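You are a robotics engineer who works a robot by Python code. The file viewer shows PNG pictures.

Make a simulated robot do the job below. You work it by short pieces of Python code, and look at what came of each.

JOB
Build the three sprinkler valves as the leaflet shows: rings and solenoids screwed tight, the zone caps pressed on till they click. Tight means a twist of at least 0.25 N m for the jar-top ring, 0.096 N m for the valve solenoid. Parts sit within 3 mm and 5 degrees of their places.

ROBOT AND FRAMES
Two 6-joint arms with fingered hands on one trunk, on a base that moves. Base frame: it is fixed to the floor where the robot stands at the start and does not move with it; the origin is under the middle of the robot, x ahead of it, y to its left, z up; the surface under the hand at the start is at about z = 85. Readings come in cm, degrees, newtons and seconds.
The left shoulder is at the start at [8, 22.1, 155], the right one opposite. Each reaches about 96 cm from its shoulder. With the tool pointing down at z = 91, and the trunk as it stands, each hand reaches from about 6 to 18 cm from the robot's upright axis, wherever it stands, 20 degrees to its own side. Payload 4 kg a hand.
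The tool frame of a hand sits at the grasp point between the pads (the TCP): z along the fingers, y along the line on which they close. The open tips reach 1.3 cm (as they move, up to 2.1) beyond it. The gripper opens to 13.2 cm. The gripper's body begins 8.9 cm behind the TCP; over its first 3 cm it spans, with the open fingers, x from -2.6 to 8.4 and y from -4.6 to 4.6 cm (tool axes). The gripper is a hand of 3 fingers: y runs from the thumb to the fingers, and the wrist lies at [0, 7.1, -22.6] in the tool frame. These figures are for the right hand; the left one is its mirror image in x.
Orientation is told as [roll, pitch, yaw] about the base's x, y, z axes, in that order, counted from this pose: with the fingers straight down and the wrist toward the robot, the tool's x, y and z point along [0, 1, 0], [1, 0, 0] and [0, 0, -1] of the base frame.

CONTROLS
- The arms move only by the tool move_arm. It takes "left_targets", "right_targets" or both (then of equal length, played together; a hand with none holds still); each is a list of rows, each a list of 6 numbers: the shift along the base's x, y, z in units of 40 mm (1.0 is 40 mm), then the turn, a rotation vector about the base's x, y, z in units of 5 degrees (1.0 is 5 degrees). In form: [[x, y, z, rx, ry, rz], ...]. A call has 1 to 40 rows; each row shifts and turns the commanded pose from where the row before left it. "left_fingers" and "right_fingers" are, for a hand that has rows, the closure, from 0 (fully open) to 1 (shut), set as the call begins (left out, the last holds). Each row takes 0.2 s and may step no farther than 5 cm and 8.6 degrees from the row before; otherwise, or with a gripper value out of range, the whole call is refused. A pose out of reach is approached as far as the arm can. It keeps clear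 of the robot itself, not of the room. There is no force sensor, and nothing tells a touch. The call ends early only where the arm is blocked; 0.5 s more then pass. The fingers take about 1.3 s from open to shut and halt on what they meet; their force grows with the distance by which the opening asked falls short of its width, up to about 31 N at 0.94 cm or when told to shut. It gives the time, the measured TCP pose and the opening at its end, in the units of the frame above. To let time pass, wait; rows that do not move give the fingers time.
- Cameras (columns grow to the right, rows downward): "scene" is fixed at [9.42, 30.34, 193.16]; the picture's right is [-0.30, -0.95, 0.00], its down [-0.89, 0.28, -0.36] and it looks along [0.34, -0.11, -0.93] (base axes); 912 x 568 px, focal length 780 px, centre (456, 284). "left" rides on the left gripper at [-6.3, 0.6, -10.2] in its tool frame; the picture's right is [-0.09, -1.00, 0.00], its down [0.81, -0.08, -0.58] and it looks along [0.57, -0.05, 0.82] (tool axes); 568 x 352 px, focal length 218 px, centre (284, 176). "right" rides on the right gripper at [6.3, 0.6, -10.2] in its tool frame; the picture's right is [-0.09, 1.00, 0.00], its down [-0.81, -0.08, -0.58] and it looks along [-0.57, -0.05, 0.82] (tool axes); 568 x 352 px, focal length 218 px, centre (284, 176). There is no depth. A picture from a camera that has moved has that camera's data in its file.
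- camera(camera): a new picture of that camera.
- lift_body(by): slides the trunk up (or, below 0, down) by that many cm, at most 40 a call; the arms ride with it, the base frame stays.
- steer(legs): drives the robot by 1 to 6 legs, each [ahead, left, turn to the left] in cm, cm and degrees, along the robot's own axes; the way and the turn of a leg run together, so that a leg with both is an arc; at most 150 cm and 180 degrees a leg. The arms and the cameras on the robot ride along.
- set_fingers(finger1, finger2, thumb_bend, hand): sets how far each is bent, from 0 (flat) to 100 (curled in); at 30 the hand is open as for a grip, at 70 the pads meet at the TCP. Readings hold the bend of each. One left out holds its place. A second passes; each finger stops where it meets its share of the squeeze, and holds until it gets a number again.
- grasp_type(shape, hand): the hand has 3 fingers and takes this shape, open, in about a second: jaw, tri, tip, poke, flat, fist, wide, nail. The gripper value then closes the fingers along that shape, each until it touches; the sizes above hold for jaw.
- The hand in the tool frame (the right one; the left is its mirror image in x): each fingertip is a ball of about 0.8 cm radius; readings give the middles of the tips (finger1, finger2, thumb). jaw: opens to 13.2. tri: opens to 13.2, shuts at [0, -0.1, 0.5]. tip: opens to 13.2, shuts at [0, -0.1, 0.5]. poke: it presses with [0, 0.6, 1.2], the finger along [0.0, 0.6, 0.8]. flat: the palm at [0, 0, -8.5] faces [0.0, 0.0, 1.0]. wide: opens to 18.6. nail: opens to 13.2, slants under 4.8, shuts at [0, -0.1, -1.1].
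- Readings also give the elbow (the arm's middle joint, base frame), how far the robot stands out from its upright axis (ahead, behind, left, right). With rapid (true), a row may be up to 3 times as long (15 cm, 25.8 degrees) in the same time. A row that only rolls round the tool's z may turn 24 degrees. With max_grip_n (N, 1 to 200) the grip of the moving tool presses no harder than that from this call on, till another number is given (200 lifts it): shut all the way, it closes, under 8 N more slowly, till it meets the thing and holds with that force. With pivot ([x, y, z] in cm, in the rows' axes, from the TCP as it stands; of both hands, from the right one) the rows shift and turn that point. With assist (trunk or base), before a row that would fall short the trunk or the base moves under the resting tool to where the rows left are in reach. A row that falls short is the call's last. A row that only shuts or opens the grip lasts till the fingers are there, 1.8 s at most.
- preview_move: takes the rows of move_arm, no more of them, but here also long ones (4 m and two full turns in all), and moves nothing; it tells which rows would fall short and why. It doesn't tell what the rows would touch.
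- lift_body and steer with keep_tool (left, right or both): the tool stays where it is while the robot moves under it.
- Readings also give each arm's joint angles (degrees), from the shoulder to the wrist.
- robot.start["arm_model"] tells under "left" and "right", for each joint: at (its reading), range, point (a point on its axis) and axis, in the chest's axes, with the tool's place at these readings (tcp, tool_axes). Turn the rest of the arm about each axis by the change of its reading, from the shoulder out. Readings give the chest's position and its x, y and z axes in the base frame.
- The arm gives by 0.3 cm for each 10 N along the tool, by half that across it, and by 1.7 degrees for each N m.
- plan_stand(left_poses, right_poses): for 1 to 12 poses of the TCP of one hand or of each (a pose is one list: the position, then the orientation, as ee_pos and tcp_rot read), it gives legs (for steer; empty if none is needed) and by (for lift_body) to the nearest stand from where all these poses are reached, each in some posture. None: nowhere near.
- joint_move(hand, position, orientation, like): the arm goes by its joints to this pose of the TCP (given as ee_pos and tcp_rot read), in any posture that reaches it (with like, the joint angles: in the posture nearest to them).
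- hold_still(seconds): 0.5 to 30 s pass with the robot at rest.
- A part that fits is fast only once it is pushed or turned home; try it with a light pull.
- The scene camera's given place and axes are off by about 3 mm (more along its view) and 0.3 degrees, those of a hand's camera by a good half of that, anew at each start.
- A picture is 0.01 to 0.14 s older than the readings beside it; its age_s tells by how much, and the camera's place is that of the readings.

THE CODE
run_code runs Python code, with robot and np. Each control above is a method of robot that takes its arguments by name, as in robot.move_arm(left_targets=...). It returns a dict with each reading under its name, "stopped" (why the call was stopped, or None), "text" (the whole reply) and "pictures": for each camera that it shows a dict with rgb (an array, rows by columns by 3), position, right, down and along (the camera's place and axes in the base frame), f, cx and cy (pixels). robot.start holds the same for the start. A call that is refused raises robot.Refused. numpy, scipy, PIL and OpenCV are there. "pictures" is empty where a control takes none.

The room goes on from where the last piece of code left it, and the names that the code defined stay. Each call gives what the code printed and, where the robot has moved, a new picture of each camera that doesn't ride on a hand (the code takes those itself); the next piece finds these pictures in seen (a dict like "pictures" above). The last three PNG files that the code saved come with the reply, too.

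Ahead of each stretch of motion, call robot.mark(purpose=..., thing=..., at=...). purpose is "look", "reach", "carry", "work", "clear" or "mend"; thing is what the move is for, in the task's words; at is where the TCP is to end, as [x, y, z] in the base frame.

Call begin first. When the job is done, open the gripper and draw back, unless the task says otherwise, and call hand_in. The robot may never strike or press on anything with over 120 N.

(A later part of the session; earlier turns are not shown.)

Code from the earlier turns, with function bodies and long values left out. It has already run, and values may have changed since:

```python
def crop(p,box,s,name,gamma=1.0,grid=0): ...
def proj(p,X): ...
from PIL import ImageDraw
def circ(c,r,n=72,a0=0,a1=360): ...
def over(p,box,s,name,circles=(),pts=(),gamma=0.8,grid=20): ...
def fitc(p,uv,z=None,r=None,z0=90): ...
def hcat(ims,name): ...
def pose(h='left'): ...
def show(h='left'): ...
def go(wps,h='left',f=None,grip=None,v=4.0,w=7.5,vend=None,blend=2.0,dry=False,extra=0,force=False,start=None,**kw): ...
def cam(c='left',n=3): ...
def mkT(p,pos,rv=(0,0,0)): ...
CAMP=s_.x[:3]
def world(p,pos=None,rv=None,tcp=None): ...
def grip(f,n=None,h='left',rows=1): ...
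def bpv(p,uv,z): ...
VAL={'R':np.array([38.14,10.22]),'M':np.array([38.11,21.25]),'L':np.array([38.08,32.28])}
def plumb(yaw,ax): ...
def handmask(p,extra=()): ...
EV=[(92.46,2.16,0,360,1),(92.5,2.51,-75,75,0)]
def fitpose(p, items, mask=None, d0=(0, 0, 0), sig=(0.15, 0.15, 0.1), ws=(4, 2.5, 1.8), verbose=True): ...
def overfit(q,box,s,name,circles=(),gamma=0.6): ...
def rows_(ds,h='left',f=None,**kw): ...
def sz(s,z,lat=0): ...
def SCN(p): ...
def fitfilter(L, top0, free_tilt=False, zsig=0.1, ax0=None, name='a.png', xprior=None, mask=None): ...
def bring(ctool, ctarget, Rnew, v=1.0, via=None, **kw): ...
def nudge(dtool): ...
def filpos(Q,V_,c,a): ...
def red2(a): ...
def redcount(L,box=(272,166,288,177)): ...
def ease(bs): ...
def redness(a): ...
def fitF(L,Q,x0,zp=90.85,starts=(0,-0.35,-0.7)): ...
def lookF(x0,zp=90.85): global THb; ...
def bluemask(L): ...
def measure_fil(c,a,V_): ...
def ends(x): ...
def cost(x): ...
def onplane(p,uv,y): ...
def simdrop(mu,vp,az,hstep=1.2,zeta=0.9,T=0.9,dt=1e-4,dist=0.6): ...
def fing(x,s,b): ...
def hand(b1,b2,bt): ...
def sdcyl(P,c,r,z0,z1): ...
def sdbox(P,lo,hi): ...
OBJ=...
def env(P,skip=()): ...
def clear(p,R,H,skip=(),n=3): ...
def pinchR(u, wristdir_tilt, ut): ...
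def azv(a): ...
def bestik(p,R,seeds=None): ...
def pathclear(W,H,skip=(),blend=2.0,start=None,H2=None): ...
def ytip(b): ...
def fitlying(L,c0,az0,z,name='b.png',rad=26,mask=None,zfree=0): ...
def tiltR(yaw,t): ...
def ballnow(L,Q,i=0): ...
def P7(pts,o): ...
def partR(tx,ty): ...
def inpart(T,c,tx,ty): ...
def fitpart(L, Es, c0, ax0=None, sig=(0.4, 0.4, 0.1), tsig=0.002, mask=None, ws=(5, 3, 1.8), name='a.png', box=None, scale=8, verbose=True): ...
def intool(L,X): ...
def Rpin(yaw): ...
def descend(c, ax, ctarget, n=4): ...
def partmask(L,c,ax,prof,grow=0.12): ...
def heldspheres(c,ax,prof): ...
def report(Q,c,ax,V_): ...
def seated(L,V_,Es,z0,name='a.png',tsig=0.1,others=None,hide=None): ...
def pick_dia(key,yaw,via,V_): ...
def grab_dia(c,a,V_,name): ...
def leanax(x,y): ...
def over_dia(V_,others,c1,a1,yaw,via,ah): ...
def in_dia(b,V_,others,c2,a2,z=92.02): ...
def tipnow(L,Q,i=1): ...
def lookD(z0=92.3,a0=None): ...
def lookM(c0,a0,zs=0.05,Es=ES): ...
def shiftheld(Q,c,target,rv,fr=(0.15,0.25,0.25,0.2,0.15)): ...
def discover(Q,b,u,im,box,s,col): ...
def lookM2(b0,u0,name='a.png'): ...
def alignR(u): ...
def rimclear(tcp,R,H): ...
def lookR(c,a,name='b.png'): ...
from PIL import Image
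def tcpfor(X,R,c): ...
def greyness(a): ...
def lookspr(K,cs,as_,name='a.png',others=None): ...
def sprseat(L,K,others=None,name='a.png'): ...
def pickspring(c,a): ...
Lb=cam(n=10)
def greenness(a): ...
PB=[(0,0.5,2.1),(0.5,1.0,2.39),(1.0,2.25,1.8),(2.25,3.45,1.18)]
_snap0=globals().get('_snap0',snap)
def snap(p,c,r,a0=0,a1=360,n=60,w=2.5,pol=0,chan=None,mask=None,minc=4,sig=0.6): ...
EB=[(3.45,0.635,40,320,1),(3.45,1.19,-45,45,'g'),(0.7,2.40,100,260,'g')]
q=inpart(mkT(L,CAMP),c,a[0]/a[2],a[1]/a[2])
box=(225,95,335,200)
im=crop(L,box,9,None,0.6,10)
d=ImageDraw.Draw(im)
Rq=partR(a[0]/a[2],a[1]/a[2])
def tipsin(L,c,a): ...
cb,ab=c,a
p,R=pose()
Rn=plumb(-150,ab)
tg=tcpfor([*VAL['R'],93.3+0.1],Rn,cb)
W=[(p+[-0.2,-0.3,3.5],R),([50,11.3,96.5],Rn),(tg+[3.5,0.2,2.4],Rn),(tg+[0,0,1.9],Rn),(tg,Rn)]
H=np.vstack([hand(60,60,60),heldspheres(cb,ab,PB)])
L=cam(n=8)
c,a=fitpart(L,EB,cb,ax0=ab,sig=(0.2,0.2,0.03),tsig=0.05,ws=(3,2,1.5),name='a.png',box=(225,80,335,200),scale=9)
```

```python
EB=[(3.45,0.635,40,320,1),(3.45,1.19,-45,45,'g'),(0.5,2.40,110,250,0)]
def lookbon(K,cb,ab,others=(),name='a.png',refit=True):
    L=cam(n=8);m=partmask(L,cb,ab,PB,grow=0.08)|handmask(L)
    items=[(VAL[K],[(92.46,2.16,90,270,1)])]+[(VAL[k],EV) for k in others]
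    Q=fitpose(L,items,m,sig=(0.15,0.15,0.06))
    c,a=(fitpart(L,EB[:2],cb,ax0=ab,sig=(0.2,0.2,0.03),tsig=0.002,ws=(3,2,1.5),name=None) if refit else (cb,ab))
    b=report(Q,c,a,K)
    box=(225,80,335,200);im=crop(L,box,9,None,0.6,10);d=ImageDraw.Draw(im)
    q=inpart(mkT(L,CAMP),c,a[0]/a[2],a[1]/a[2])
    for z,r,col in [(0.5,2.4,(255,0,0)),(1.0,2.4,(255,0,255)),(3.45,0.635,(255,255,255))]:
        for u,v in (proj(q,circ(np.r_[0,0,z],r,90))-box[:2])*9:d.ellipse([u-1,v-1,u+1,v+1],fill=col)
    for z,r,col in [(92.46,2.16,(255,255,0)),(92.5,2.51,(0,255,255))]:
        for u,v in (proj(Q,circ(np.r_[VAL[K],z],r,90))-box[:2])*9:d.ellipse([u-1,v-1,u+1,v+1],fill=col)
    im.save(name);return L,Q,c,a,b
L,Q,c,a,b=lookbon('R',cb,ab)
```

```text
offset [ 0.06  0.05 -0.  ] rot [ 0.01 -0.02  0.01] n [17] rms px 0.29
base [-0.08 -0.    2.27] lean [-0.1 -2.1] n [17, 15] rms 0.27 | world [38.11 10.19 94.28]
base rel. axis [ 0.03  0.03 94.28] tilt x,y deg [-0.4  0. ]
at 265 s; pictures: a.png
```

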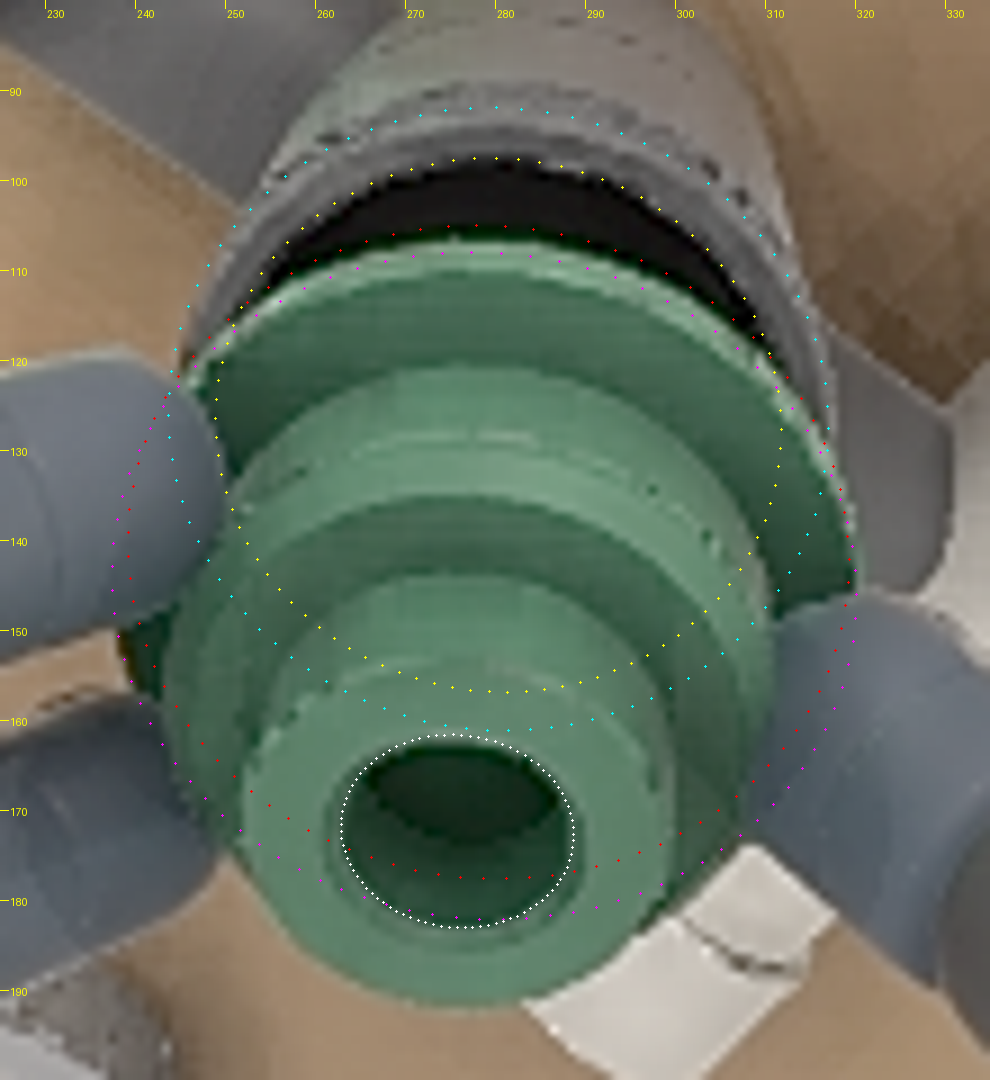

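```python
cb=c
rows_([(-0.02,-0.02,-0.5),(-0.01,-0.01,-0.55),(0,0,-0.35),(0,0,-0.15)]);show()
L,Q,c,a,b=lookbon('R',cb,ab)
```

```text
t 266.3 stop None pos [38.13, 10.13, 95.12] rot [0.3, -1.8, -149.6] w 3.17 
  tips [[-1.25, 2.45, 0.53], [1.18, 2.45, 0.62], [0.07, -2.29, 0.29]] bend [60.0, 60.0, 61.0] 
  q [-31.7, -14.3, 0.0, 105.6, -34.6, -73.9, -113.3] chest [0.39, -0.05, 158.23]
offset [0. 0. 0.] rot [0. 0. 0.] n [] rms px nan
base [-0.07  0.    2.28] lean [-0.1 -2.1] n [22, 15] rms 0.37 | world [38.04 10.14 92.84]
base rel. axis [-0.1  -0.08 92.84] tilt x,y deg [-0.4  0. ]
at 266 s; pictures: scene, a.png
```

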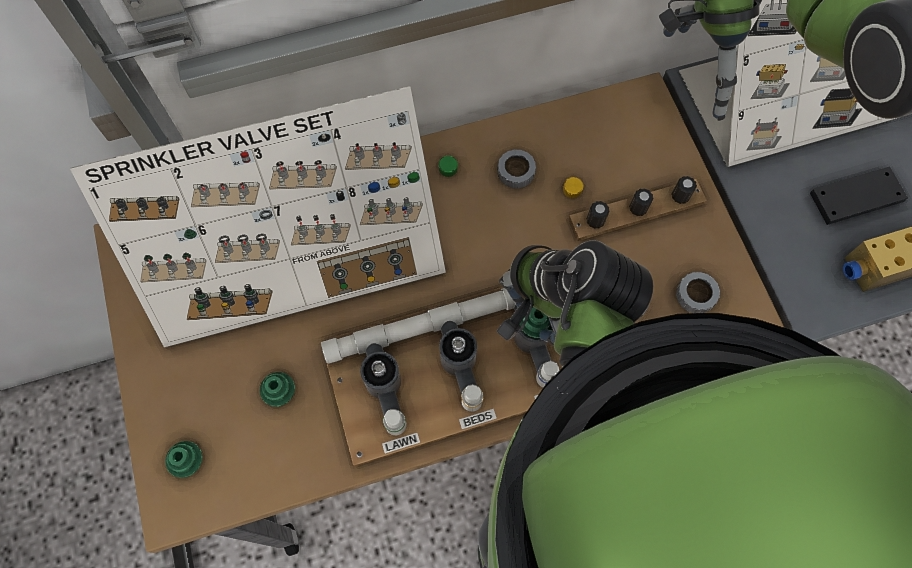

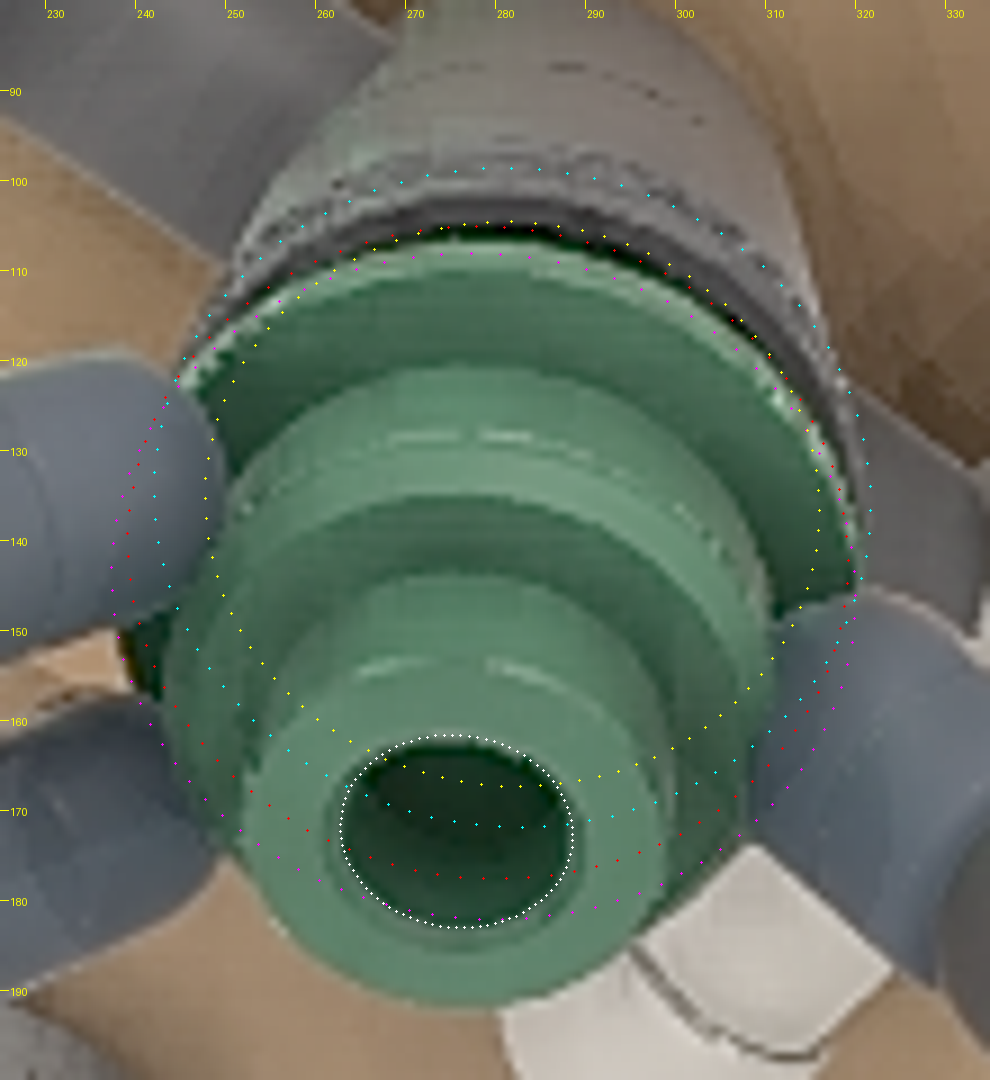

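```python
Qb=fitpose(Lb,[(VAL['R'],EV)],handmask(Lb),sig=(0.15,0.15,0.06))
az=np.degrees(np.arctan2(VAL['R'][1]-Qb['position'][1],VAL['R'][0]-Qb['position'][0]))
uv=snap(Qb,np.r_[VAL['R'],92.5],2.37,az+120,az+240,n=30,w=2,pol=1,minc=1)
X=bpv(Qb,uv,92.5);print(len(uv),np.hypot(*(X[:,:2]-VAL['R']).T).round(2))
uv2=snap(Qb,np.r_[31.65,VAL['R'][1],91.5],1.1,0,360,n=60,w=4,pol=0)
print(fitc(Qb,uv2,z=91.5))
hcat([over(Qb,(235,0,305,60),8,None,circles=[(np.r_[31.65,VAL['R'][1],91.5],1.1)],grid=10),over(Q,(175,30,245,100),8,None,circles=[(np.r_[31.65,VAL['R'][1],91.5],1.1)],grid=10)],'a.png')
```

```text
offset [ 0.03 -0.13 -0.22] rot [-0.    0.07 -0.01] n [54, 17] rms px 0.53
2 [2.38 2.4 ]
(array([31.75, 10.27,  1.11]), np.float64(0.113))
at 266 s; pictures: a.png
```

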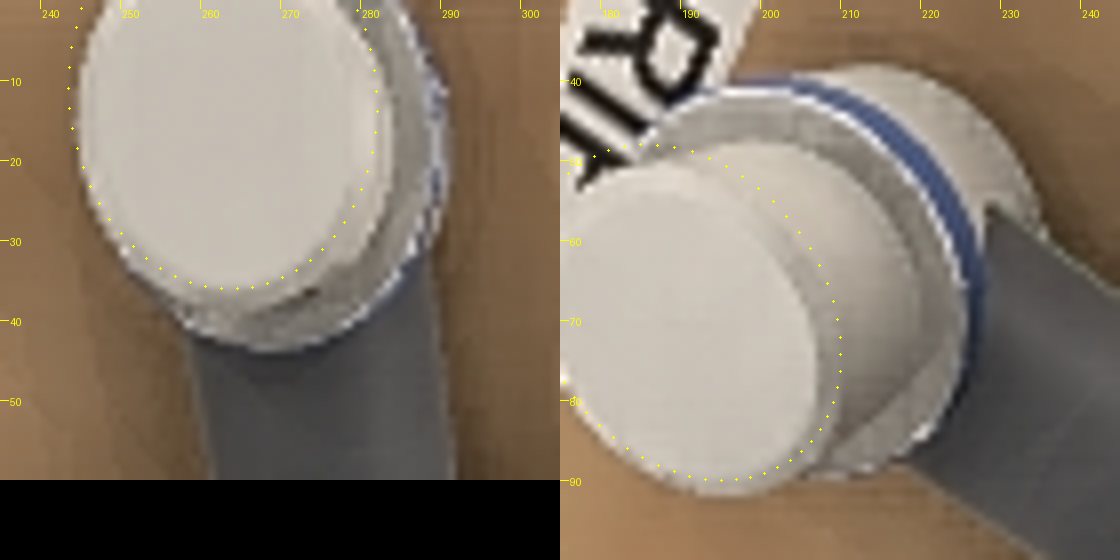

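```python
Wd=world(L);az=np.degrees(np.arctan2(VAL['R'][1]-Wd['position'][1],VAL['R'][0]-Wd['position'][0]))
m=handmask(L)
Q=fitpose(L,[(VAL['R'],[(92.46,2.16,145,225,1),(92.5,2.37,120,250,1)])],m,sig=(0.15,0.15,0.04),ws=(1.6,1.4,1.2))
b=report(Q,c,a,'R')
overfit(Q,(235,85,335,160),10,'a.png',circles=[(np.r_[VAL['R'],92.46],2.16),(np.r_[VAL['R'],92.5],2.37),(np.r_[VAL['R'],92.3],2.51)],gamma=0.5)
```

```text
offset [ 0.04  0.02 -0.  ] rot [ 0.01 -0.01  0.01] n [10, 17] rms px 0.4
base rel. axis [-0.06 -0.05 92.84] tilt x,y deg [-0.4  0. ]
at 266 s; pictures: a.png
```

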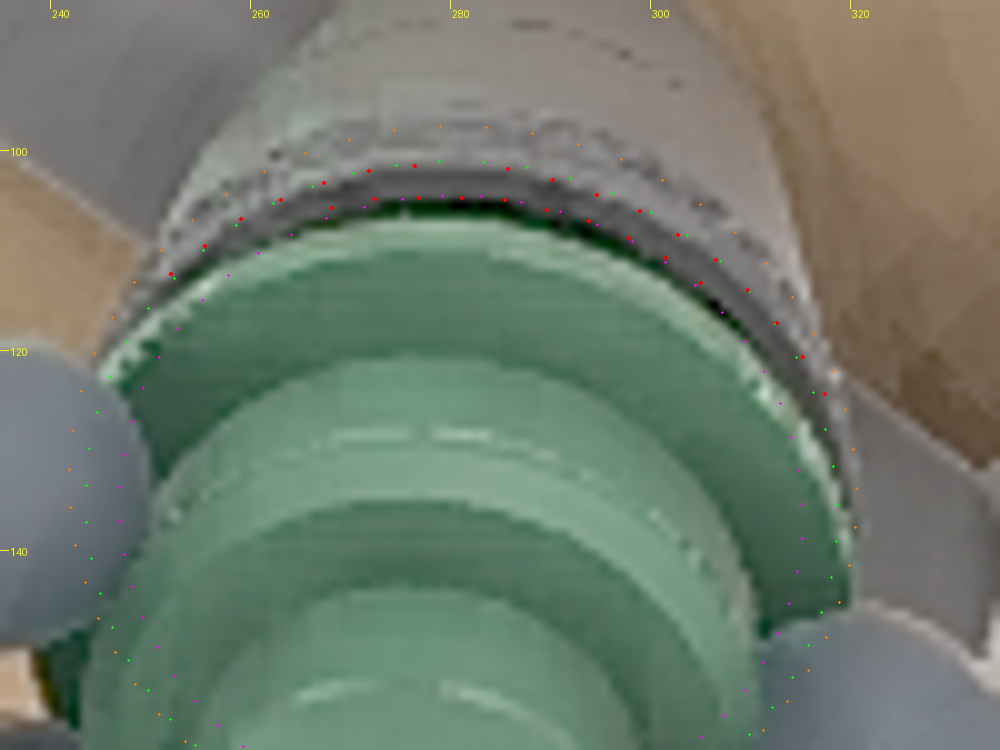

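```python
rows_([(0.05,0.04,-0.08),(0,0,-0.15),(0,0,-0.18),(0,0,-0.17),(0,0,-0.1)]);show()
L,Q,c,a,b=lookbon('R',cb,ab)
```

```text
t 267.7 stop None pos [38.25, 10.15, 94.47] rot [0.3, -1.8, -149.8] w 3.17 
  tips [[-1.25, 2.45, 0.53], [1.18, 2.45, 0.62], [0.07, -2.29, 0.29]] bend [60.0, 60.0, 61.0] 
  q [-31.6, -14.3, 0.0, 104.4, -34.7, -72.9, -112.8] chest [0.4, -0.05, 158.23]
offset [0. 0. 0.] rot [0. 0. 0.] n [] rms px nan
base [-0.06 -0.    2.29] lean [-0.11 -2.1 ] n [18, 15] rms 0.32 | world [38.17 10.16 92.19]
base rel. axis [ 0.03 -0.06 92.19] tilt x,y deg [-0.4  0. ]
at 268 s; pictures: scene, a.png
```

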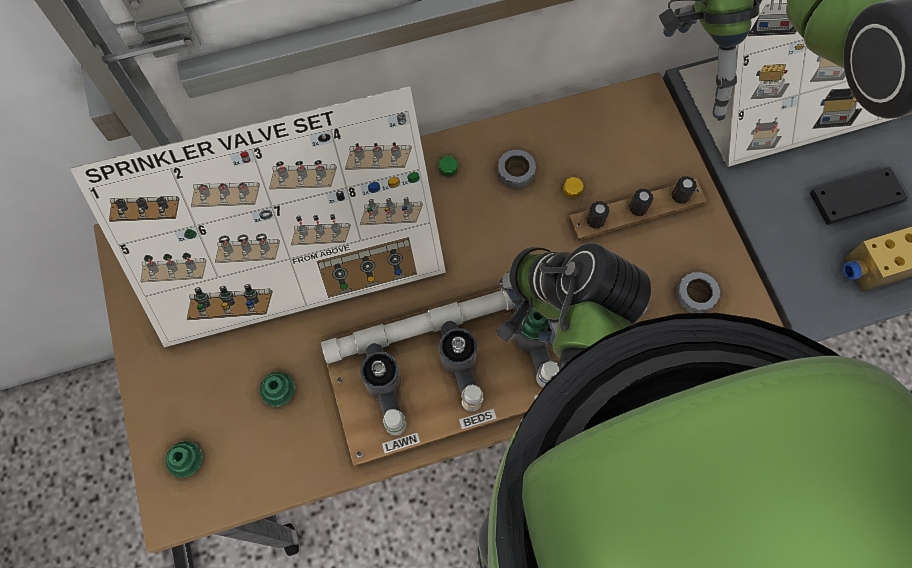

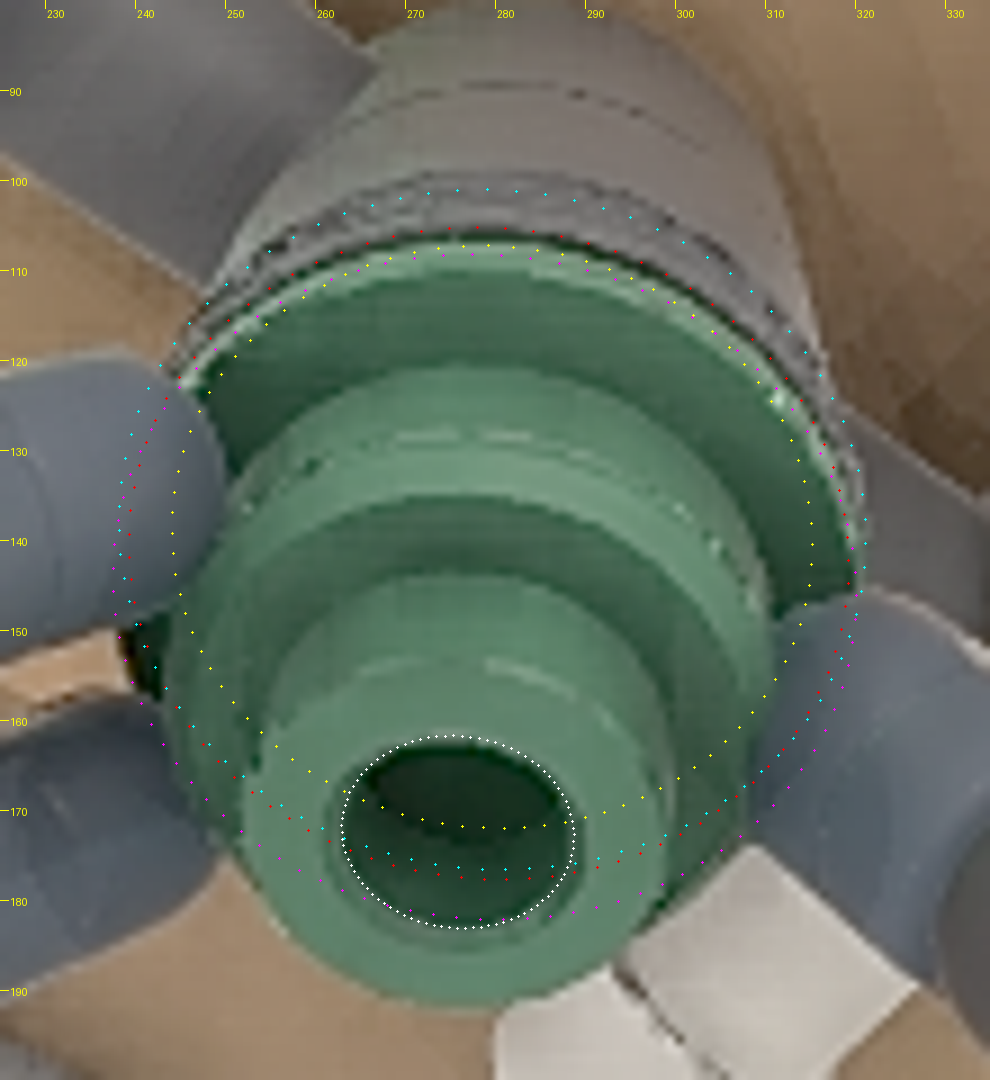

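```python
robot.mark(purpose="clear",thing="first bonnet",at=[38.2,10.2,98.2])
rows_([(0,0,-0.08),(0,0,0),(0,0,0),(0,0,0.3),(0,0,1.0),(0,0,1.2),(0,0,0.9),(0,0,0.4)],f=0.635);show()
L=cam(n=8)
def bonseat(L,K,others=(),name='a.png'):
    if others:Q=fitpose(L,[(VAL[k],EV) for k in others],handmask(L))
    else:Q=dict(world(L),tcp=L['tcp'],R=L['R'])
    c0=Q['R'].T@(np.r_[VAL[K],92.0]-Q['tcp'])
    c,a=fitpart(L,EB[:2]+[(0.62,2.38,100,260,'g'),(1.0,2.38,50,100,'g'),(1.0,2.38,260,310,'g')],c0,ax0=Q['R'].T@[0,0,-1.],tsig=0.03,sig=(0.1,0.1,0.2),ws=(3,2,1.5),name=name);report(Q,c,a,K);return Q
Q=bonseat(L,'R')
Image.fromarray(np.clip(L['rgb'],0,255).astype(np.uint8)).resize((1136,704)).save('b.png')
```

```text
t 270.7 stop None pos [38.2, 10.28, 98.16] rot [0.2, -1.8, -149.6] w 4.72 
  tips [[-1.23, 3.21, 0.53], [1.19, 3.26, 0.55], [0.02, -3.34, 0.39]] bend [56.0, 55.0, 56.0] 
  q [-31.6, -14.6, 0.0, 111.0, -33.8, -78.1, -116.3] chest [0.39, -0.05, 158.23]
base [ 0.1  -0.11  6.21] lean [ 2.11 -2.11] n [19, 15, 24, 8, 8] rms 0.43 | world [38.18 10.13 91.95]
base rel. axis [ 0.04 -0.09 91.95] tilt x,y deg [-1.4  1.8]
at 271 s; pictures: scene, a.png, b.png
```

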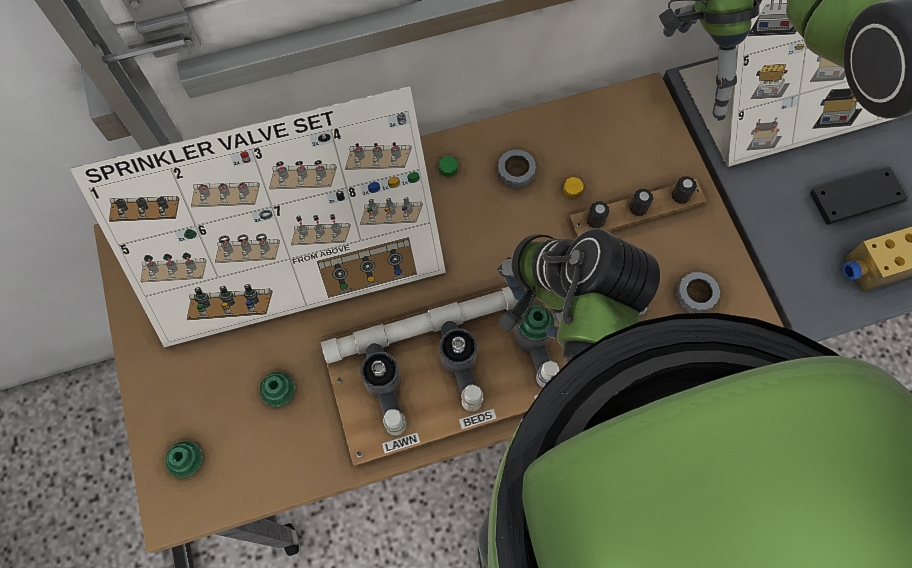

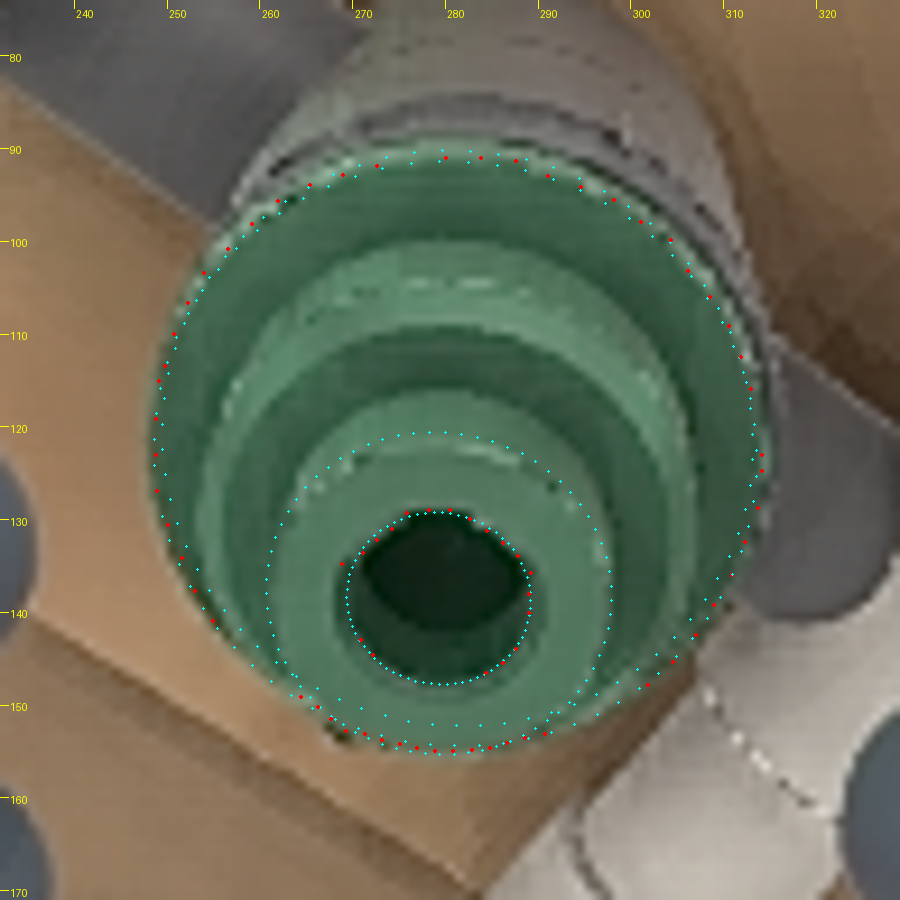

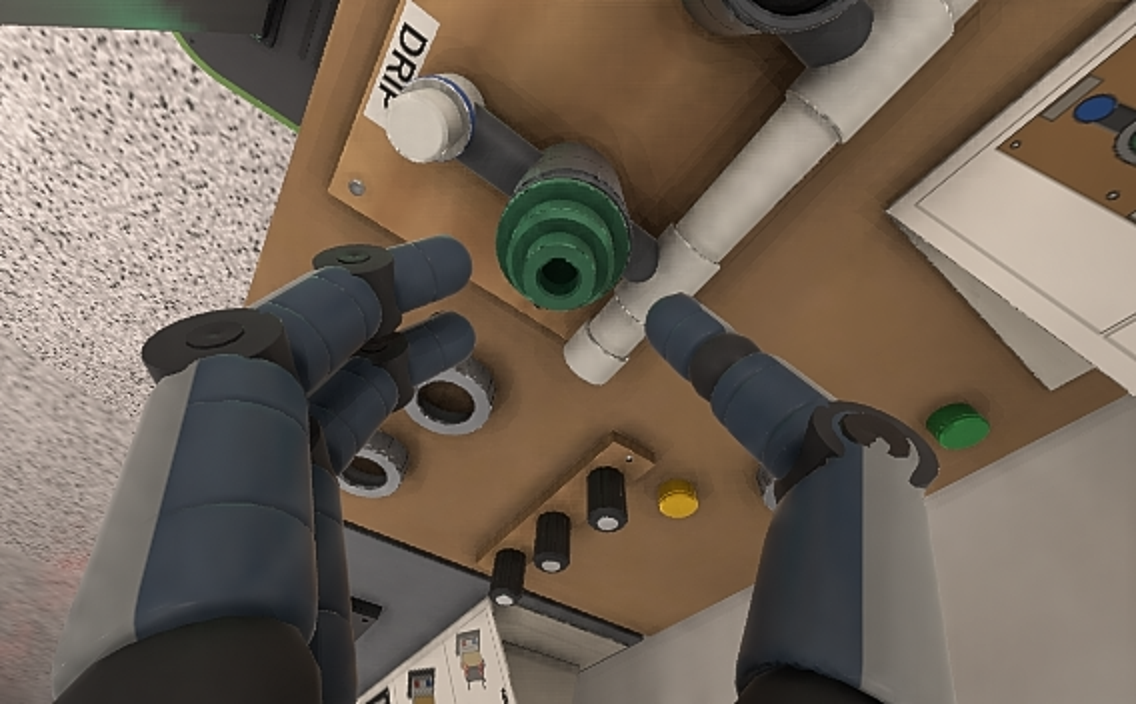

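```python
OBJ['vR']=(OBJ['vR'][0],[(2.6,93.0),(1.8,94.3),(1.2,95.5)])
BON=[np.array([41.62,46.75]),np.array([35.9,60.98])]
R=tiltR(-105,2.2);TB=[0,0.04,2.2]
tg=tcpfor([*BON[0],85.1],R,TB)
print(clear(tg,R,hand(56,56,56),skip=('bon1',)))
W=[([38.8,17,98.3],tiltR(-135,2)),([41,41.5,96.8],R),(tg+[0,0,3.3],R)]
pathclear(W,hand(56,56,56),blend=3)
robot.mark(purpose="reach",thing="second bonnet",at=[float(x) for x in tg])
go(W,blend=3,vend=1.0);show()
L=cam(n=8)
EB=[(3.45,0.635,40,320,1),(3.45,1.19,-45,45,0),(0.95,2.40,60,300,0)]
c0=L['R'].T@(np.r_[BON[0],85.1]-L['tcp']);print(c0)
c,a=fitpart(L,EB,c0,sig=(0.3,0.3,0.05),ws=(4,2.5,1.5),name='a.png')
Image.fromarray(np.clip(L['rgb'],0,255).astype(np.uint8)).resize((1136,704)).save('b.png')
```

```text
[(0.32, 'table', 43), (2.57, 'pipe', 20), (3.26, 'board', 18)]
closest ((1.22, 'vR', 29), array([38.5, 13.6, 98.2]))
t 274.0 stop None pos [41.66, 46.82, 90.51] rot [-0.5, -2.3, -105.4] w 4.73 
  tips [[-1.23, 3.21, 0.53], [1.19, 3.26, 0.55], [0.02, -3.34, 0.39]] bend [55.0, 55.0, 56.0] 
  q [30.4, -0.8, 0.0, 84.8, -30.3, -58.9, -125.8] chest [0.51, 0.09, 158.2]
[ 0.03 -0.14  5.41]
base [ 0.   -0.17  5.39] lean [ 0.52 -2.29] n [21, 13, 31] rms 0.48 | world [41.61 46.78 85.12]
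at 274 s; pictures: scene, a.png, b.png
```

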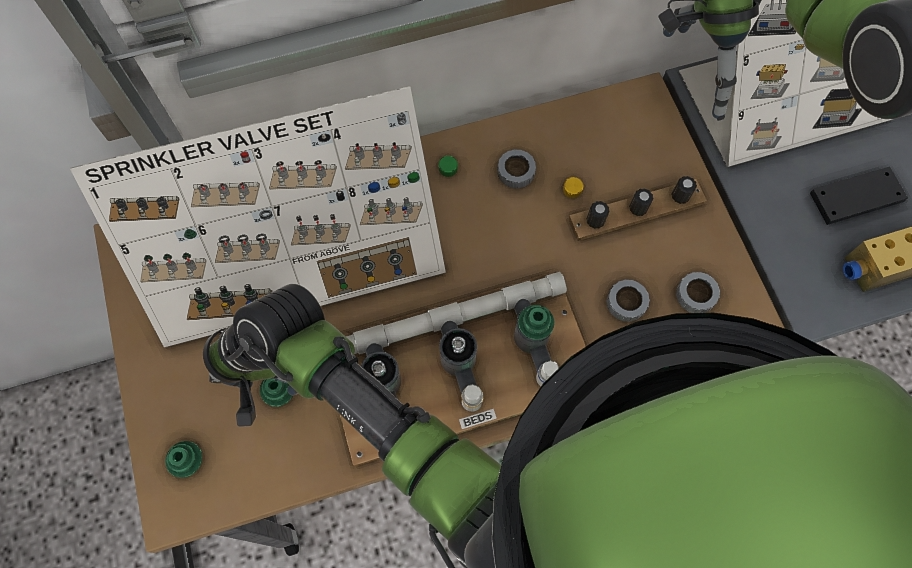

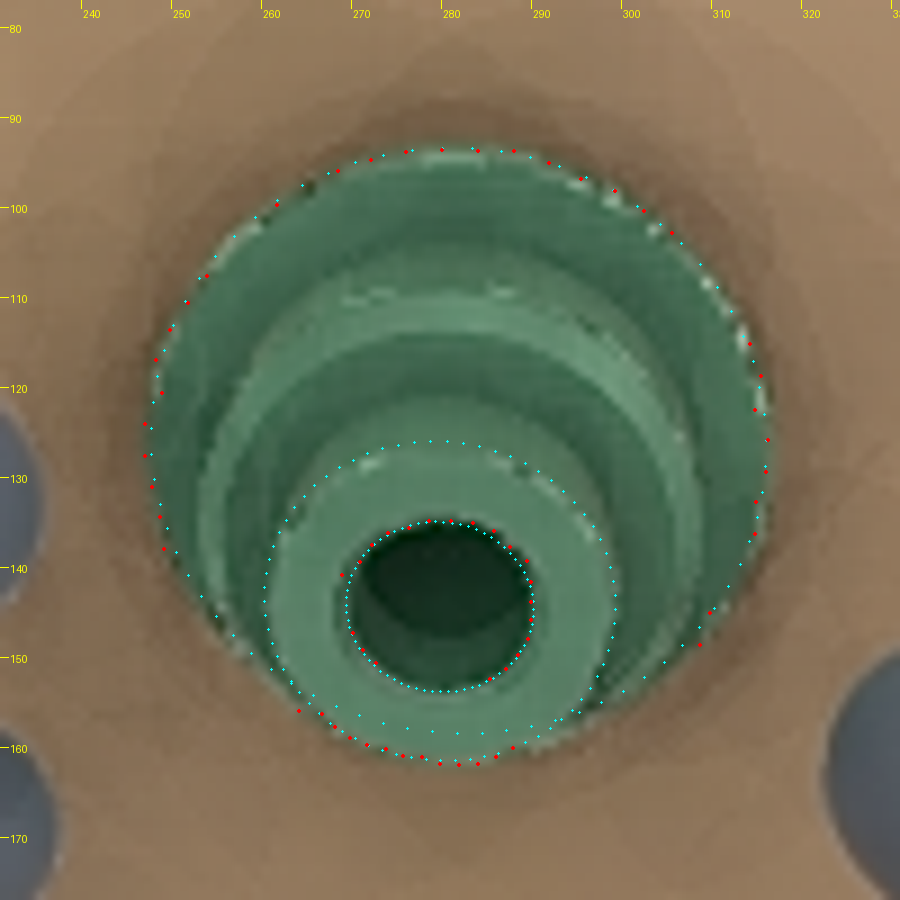

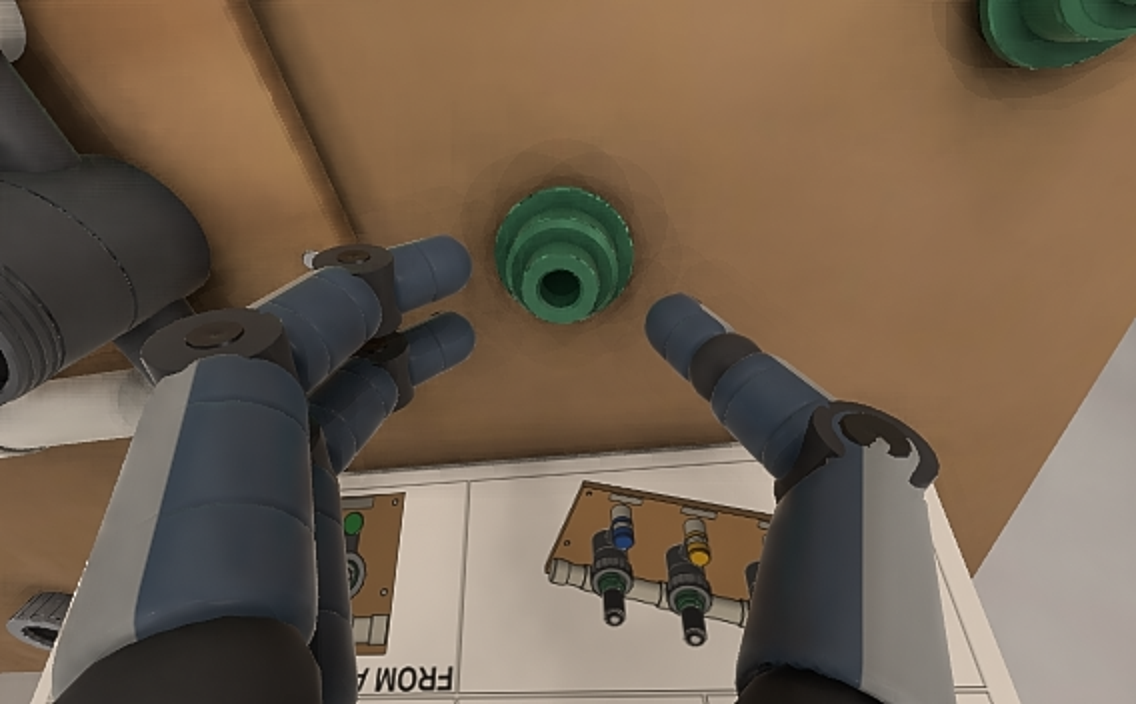

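```python
def pickbon(c,a):
    TB=[0,0.04,2.2]
    rows_(descend(c,a,TB));show()
    L=cam(n=6)
    c,a=fitpart(L,EB,TB,sig=(0.2,0.2,0.08),ws=(3,2,1.5),name='b.png')
    if np.hypot(c[0]-TB[0],c[1]-TB[1])<0.25 and 2.05<c[2]<2.35:
        grip(0.9,10);show();L=cam(n=6)
        c,a=fitpart(L,EB[:2],c,sig=(0.2,0.2,0.01),ws=(3,2,1.5),name='a.png',box=(225,95,335,200),scale=9);tipsin(L,c,a)
    return L,c,a
L,c,a=pickbon(c,a)
```

```text
t 275.1 stop None pos [41.52, 47.0, 87.32] rot [-0.5, -2.3, -105.4] w 4.73 
  tips [[-1.23, 3.21, 0.53], [1.19, 3.26, 0.55], [0.02, -3.34, 0.39]] bend [55.0, 55.0, 56.0] 
  q [30.5, 0.6, 0.0, 77.9, -32.1, -54.2, -122.5] chest [0.53, 0.1, 158.2]
base [0.03 0.01 2.34] lean [ 0.54 -2.31] n [17, 15, 31] rms 0.51 | world [41.51 46.89 84.98]
t 277.0 stop None pos [41.64, 46.83, 87.27] rot [-0.5, -2.3, -105.4] w 3.2 
  tips [[-1.08, 2.27, 0.39], [1.2, 2.36, 0.44], [0.02, -2.38, 0.38]] bend [61.0, 60.0, 60.0] 
  q [30.4, 0.6, 0.0, 77.9, -32.2, -54.2, -122.4] chest [0.53, 0.1, 158.2]
base [ 0.06 -0.05  2.34] lean [ 0.52 -2.3 ] n [21, 15] rms 0.47 | world [41.67 46.78 84.93]
tips r,h [(2.51, 2.05), (2.6, 1.98), (2.4, 1.86)]
at 277 s; pictures: scene, b.png, a.png
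```

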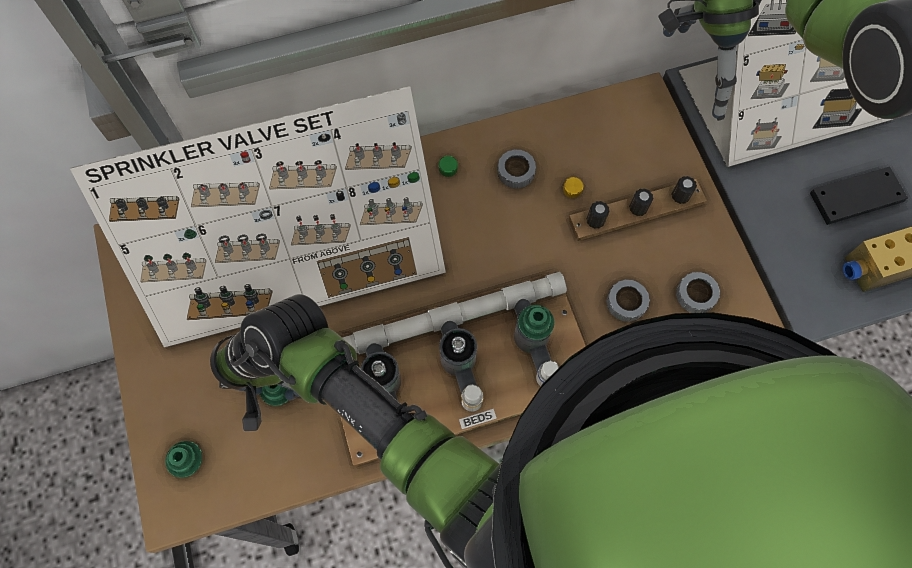

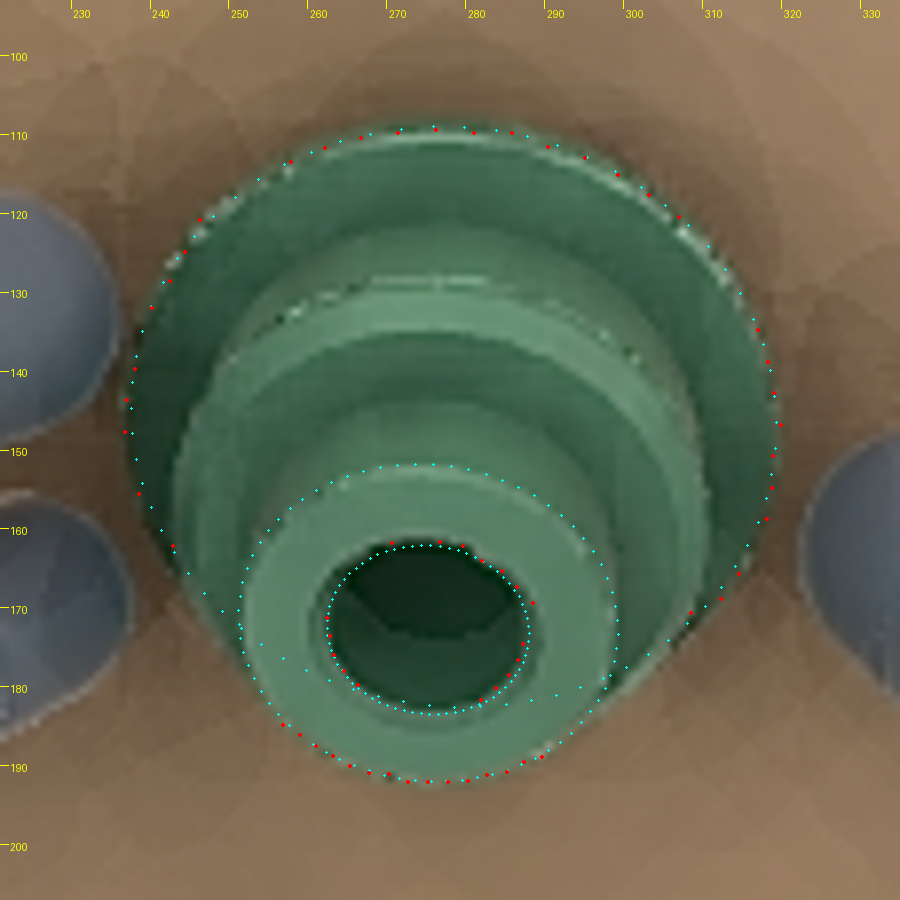

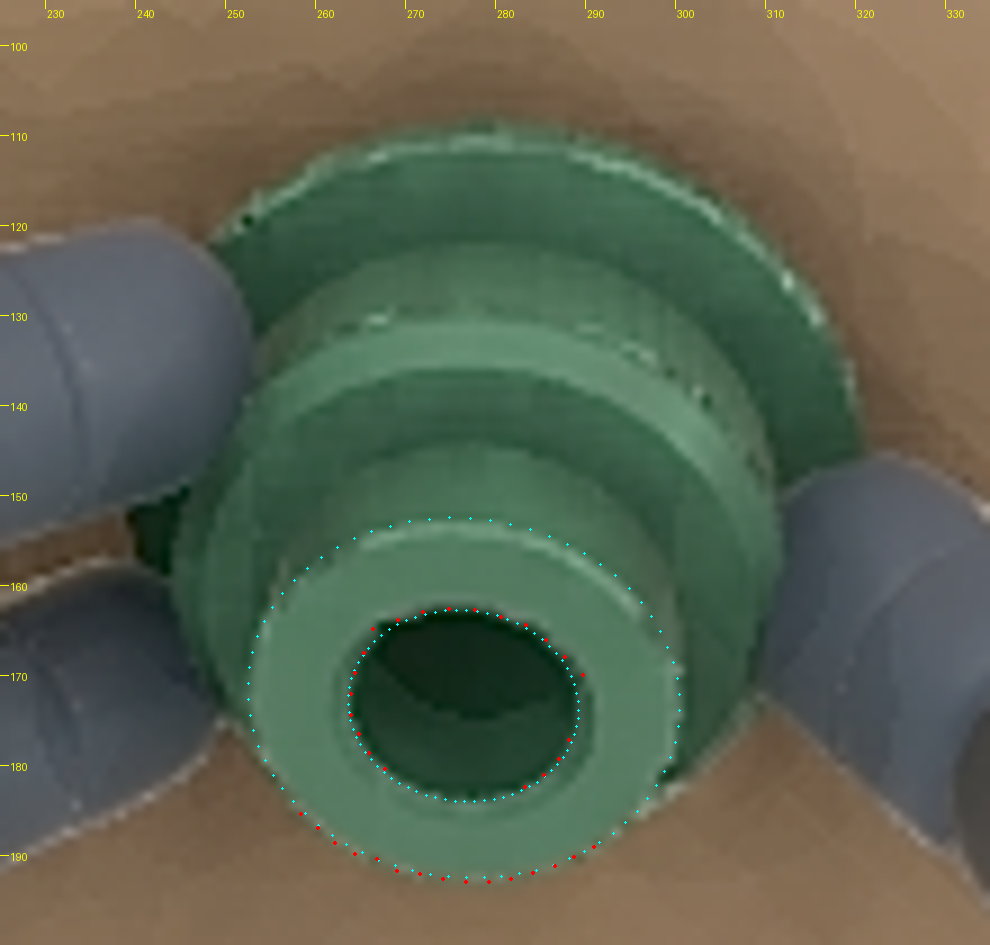

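```python
cb,ab=fitpart(L,EB[:2],[c[0],c[1],2.25],sig=(0.2,0.2,0.005),ws=(3,2,1.5),name=None)
OBJ.pop('bon1')
p,R=pose();Rn=plumb(-105,ab)
tg=tcpfor([*VAL['M'],94.3+0.05],Rn,cb);print(tg)
robot.mark(purpose="carry",thing="second bonnet onto the middle valve",at=[float(x) for x in tg-[0,0,2.2]])
W=[(p+[0,0,3.5],R),([40.3,41.0,97.7],Rn),(tg+[0,3.5,1.3],Rn),(tg+[0,0,0.8],Rn),(tg,Rn)]
H=np.vstack([hand(60,60,60),heldspheres(cb,ab,PB)])
pathclear(W,H,skip=('table',),blend=1.5)
go(W,v=3.2,vend=0.5,blend=1.5);show()
L,Q,c,a,b=lookbon('M',cb,ab,others=['L'])
Image.fromarray(np.clip(L['rgb'],0,255).astype(np.uint8)).resize((1136,704)).save('b.png')
```

```text
base [-0.   -0.05  2.25] lean [ 0.51 -2.3 ] n [21, 15] rms 0.39 | world [41.61 46.8  85.02]
[38.14 21.28 96.6 ]
closest ((1.09, 'vM', 78), array([38.1, 22.1, 97.4]))
t 280.1 stop None pos [38.07, 21.24, 96.51] rot [-0.5, -2.5, -104.9] w 2.92 
  tips [[-1.14, 2.25, 0.58], [1.17, 2.31, 0.53], [0.12, -2.31, 0.43]] bend [62.0, 61.0, 61.0] 
  q [-13.6, -13.6, 0.0, 107.5, -37.7, -92.6, -93.6] chest [0.49, 0.04, 158.2]
offset [ 0.07 -0.09  0.01] rot [-0.08  0.04  0.41] n [19, 54, 24] rms px 0.33
base [0.03 0.   2.25] lean [ 0.51 -2.3 ] n [19, 15] rms 0.34 | world [38.06 21.14 94.26]
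base rel. axis [ 0.02 -0.18 94.27] tilt x,y deg [0.1 0.3]
at 280 s; pictures: scene, a.png, b.png
```

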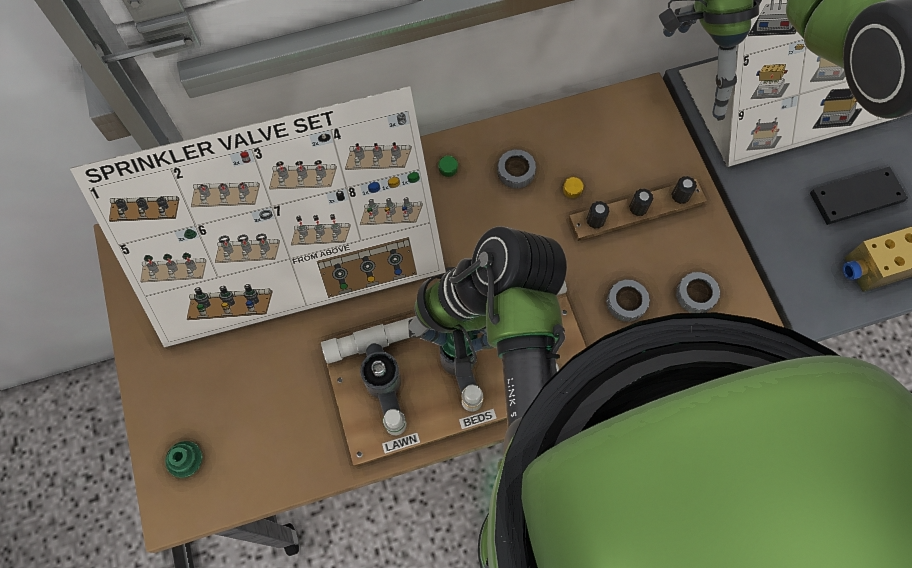

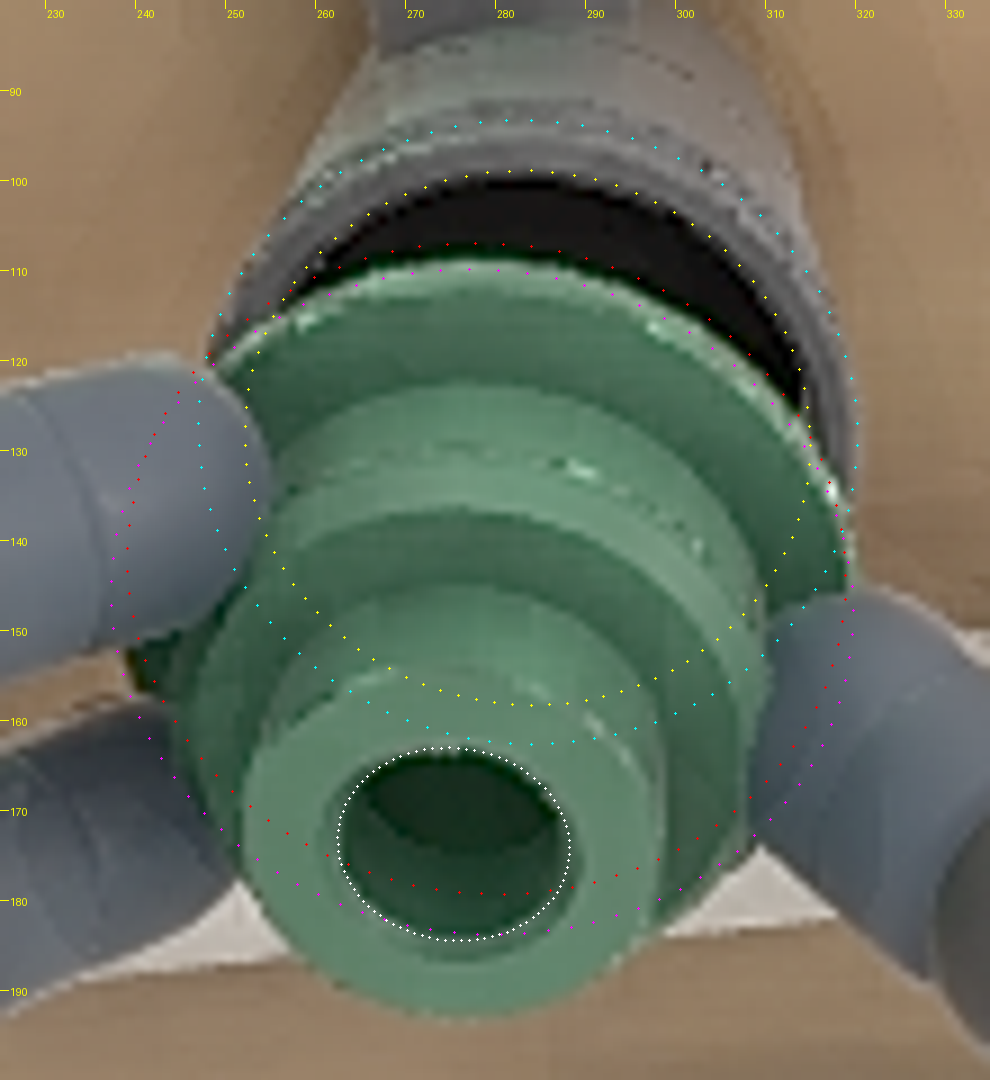

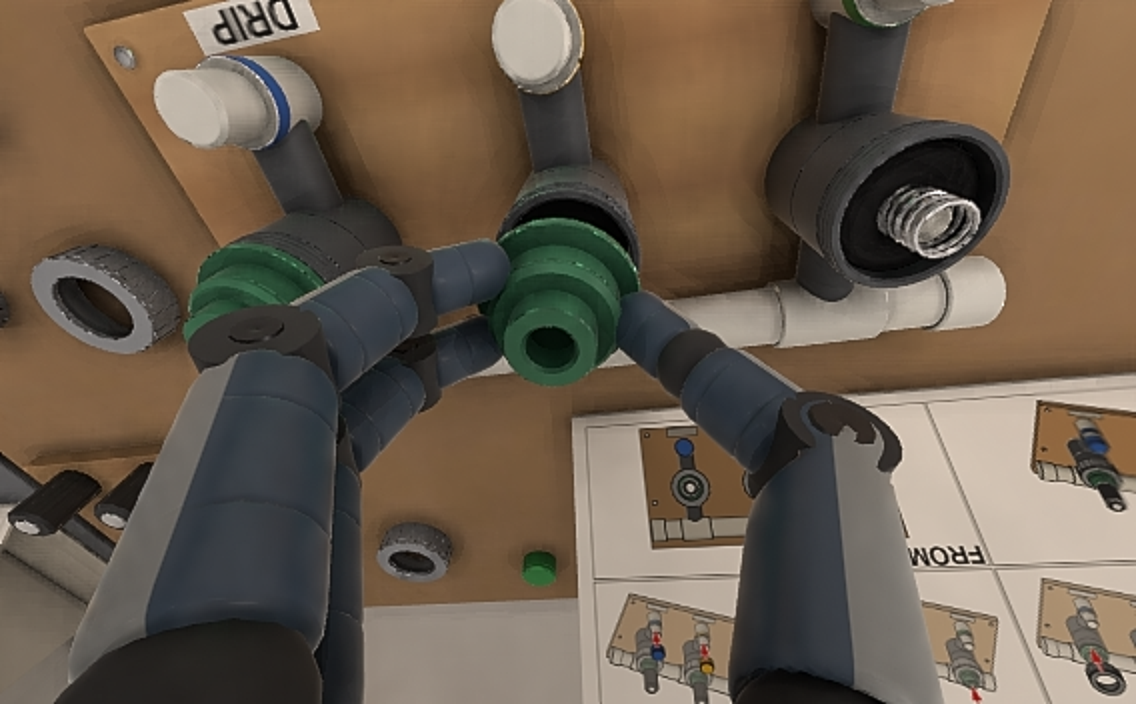

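```python
for z0 in (2.25,2.5):
    c,a=fitpart(L,[(3.45,0.635,40,320,1),(3.45,1.19,-45,45,0),(3.45,1.17,-110,-50,-1),(3.45,1.17,50,110,-1),(0.62,2.36,110,250,-1)],[0.03+(z0-2.25)*0.55,0,z0],ax0=ab,sig=(0.2,0.2,0.3),tsig=0.03,ws=(2,1.5),name='a.png',box=(225,95,335,200),scale=9,mask=bluemask(L)&handmask(L))
    report(Q,c,a,'M');tipsin(L,c,a)
crop(L,(85,95,205,185),8,'b.png',0.6,10)
```

```text
base [ 0.06 -0.06  2.27] lean [ 0.72 -3.52] n [21, 15, 1, 6, 18] rms 0.39 | world [38.1  21.2  94.24]
base rel. axis [ 0.06 -0.12 94.24] tilt x,y deg [-0.4 -0.9]
tips r,h [(2.5, 1.85), (2.53, 1.87), (2.36, 1.7)]
base [ 0.07 -0.05  2.28] lean [ 0.75 -3.29] n [20, 15, 1, 6, 17] rms 0.38 | world [38.1  21.18 94.23]
base rel. axis [ 0.07 -0.14 94.24] tilt x,y deg [-0.4 -0.6]
tips r,h [(2.5, 1.85), (2.52, 1.87), (2.36, 1.72)]
at 280 s; pictures: a.png, b.png
```

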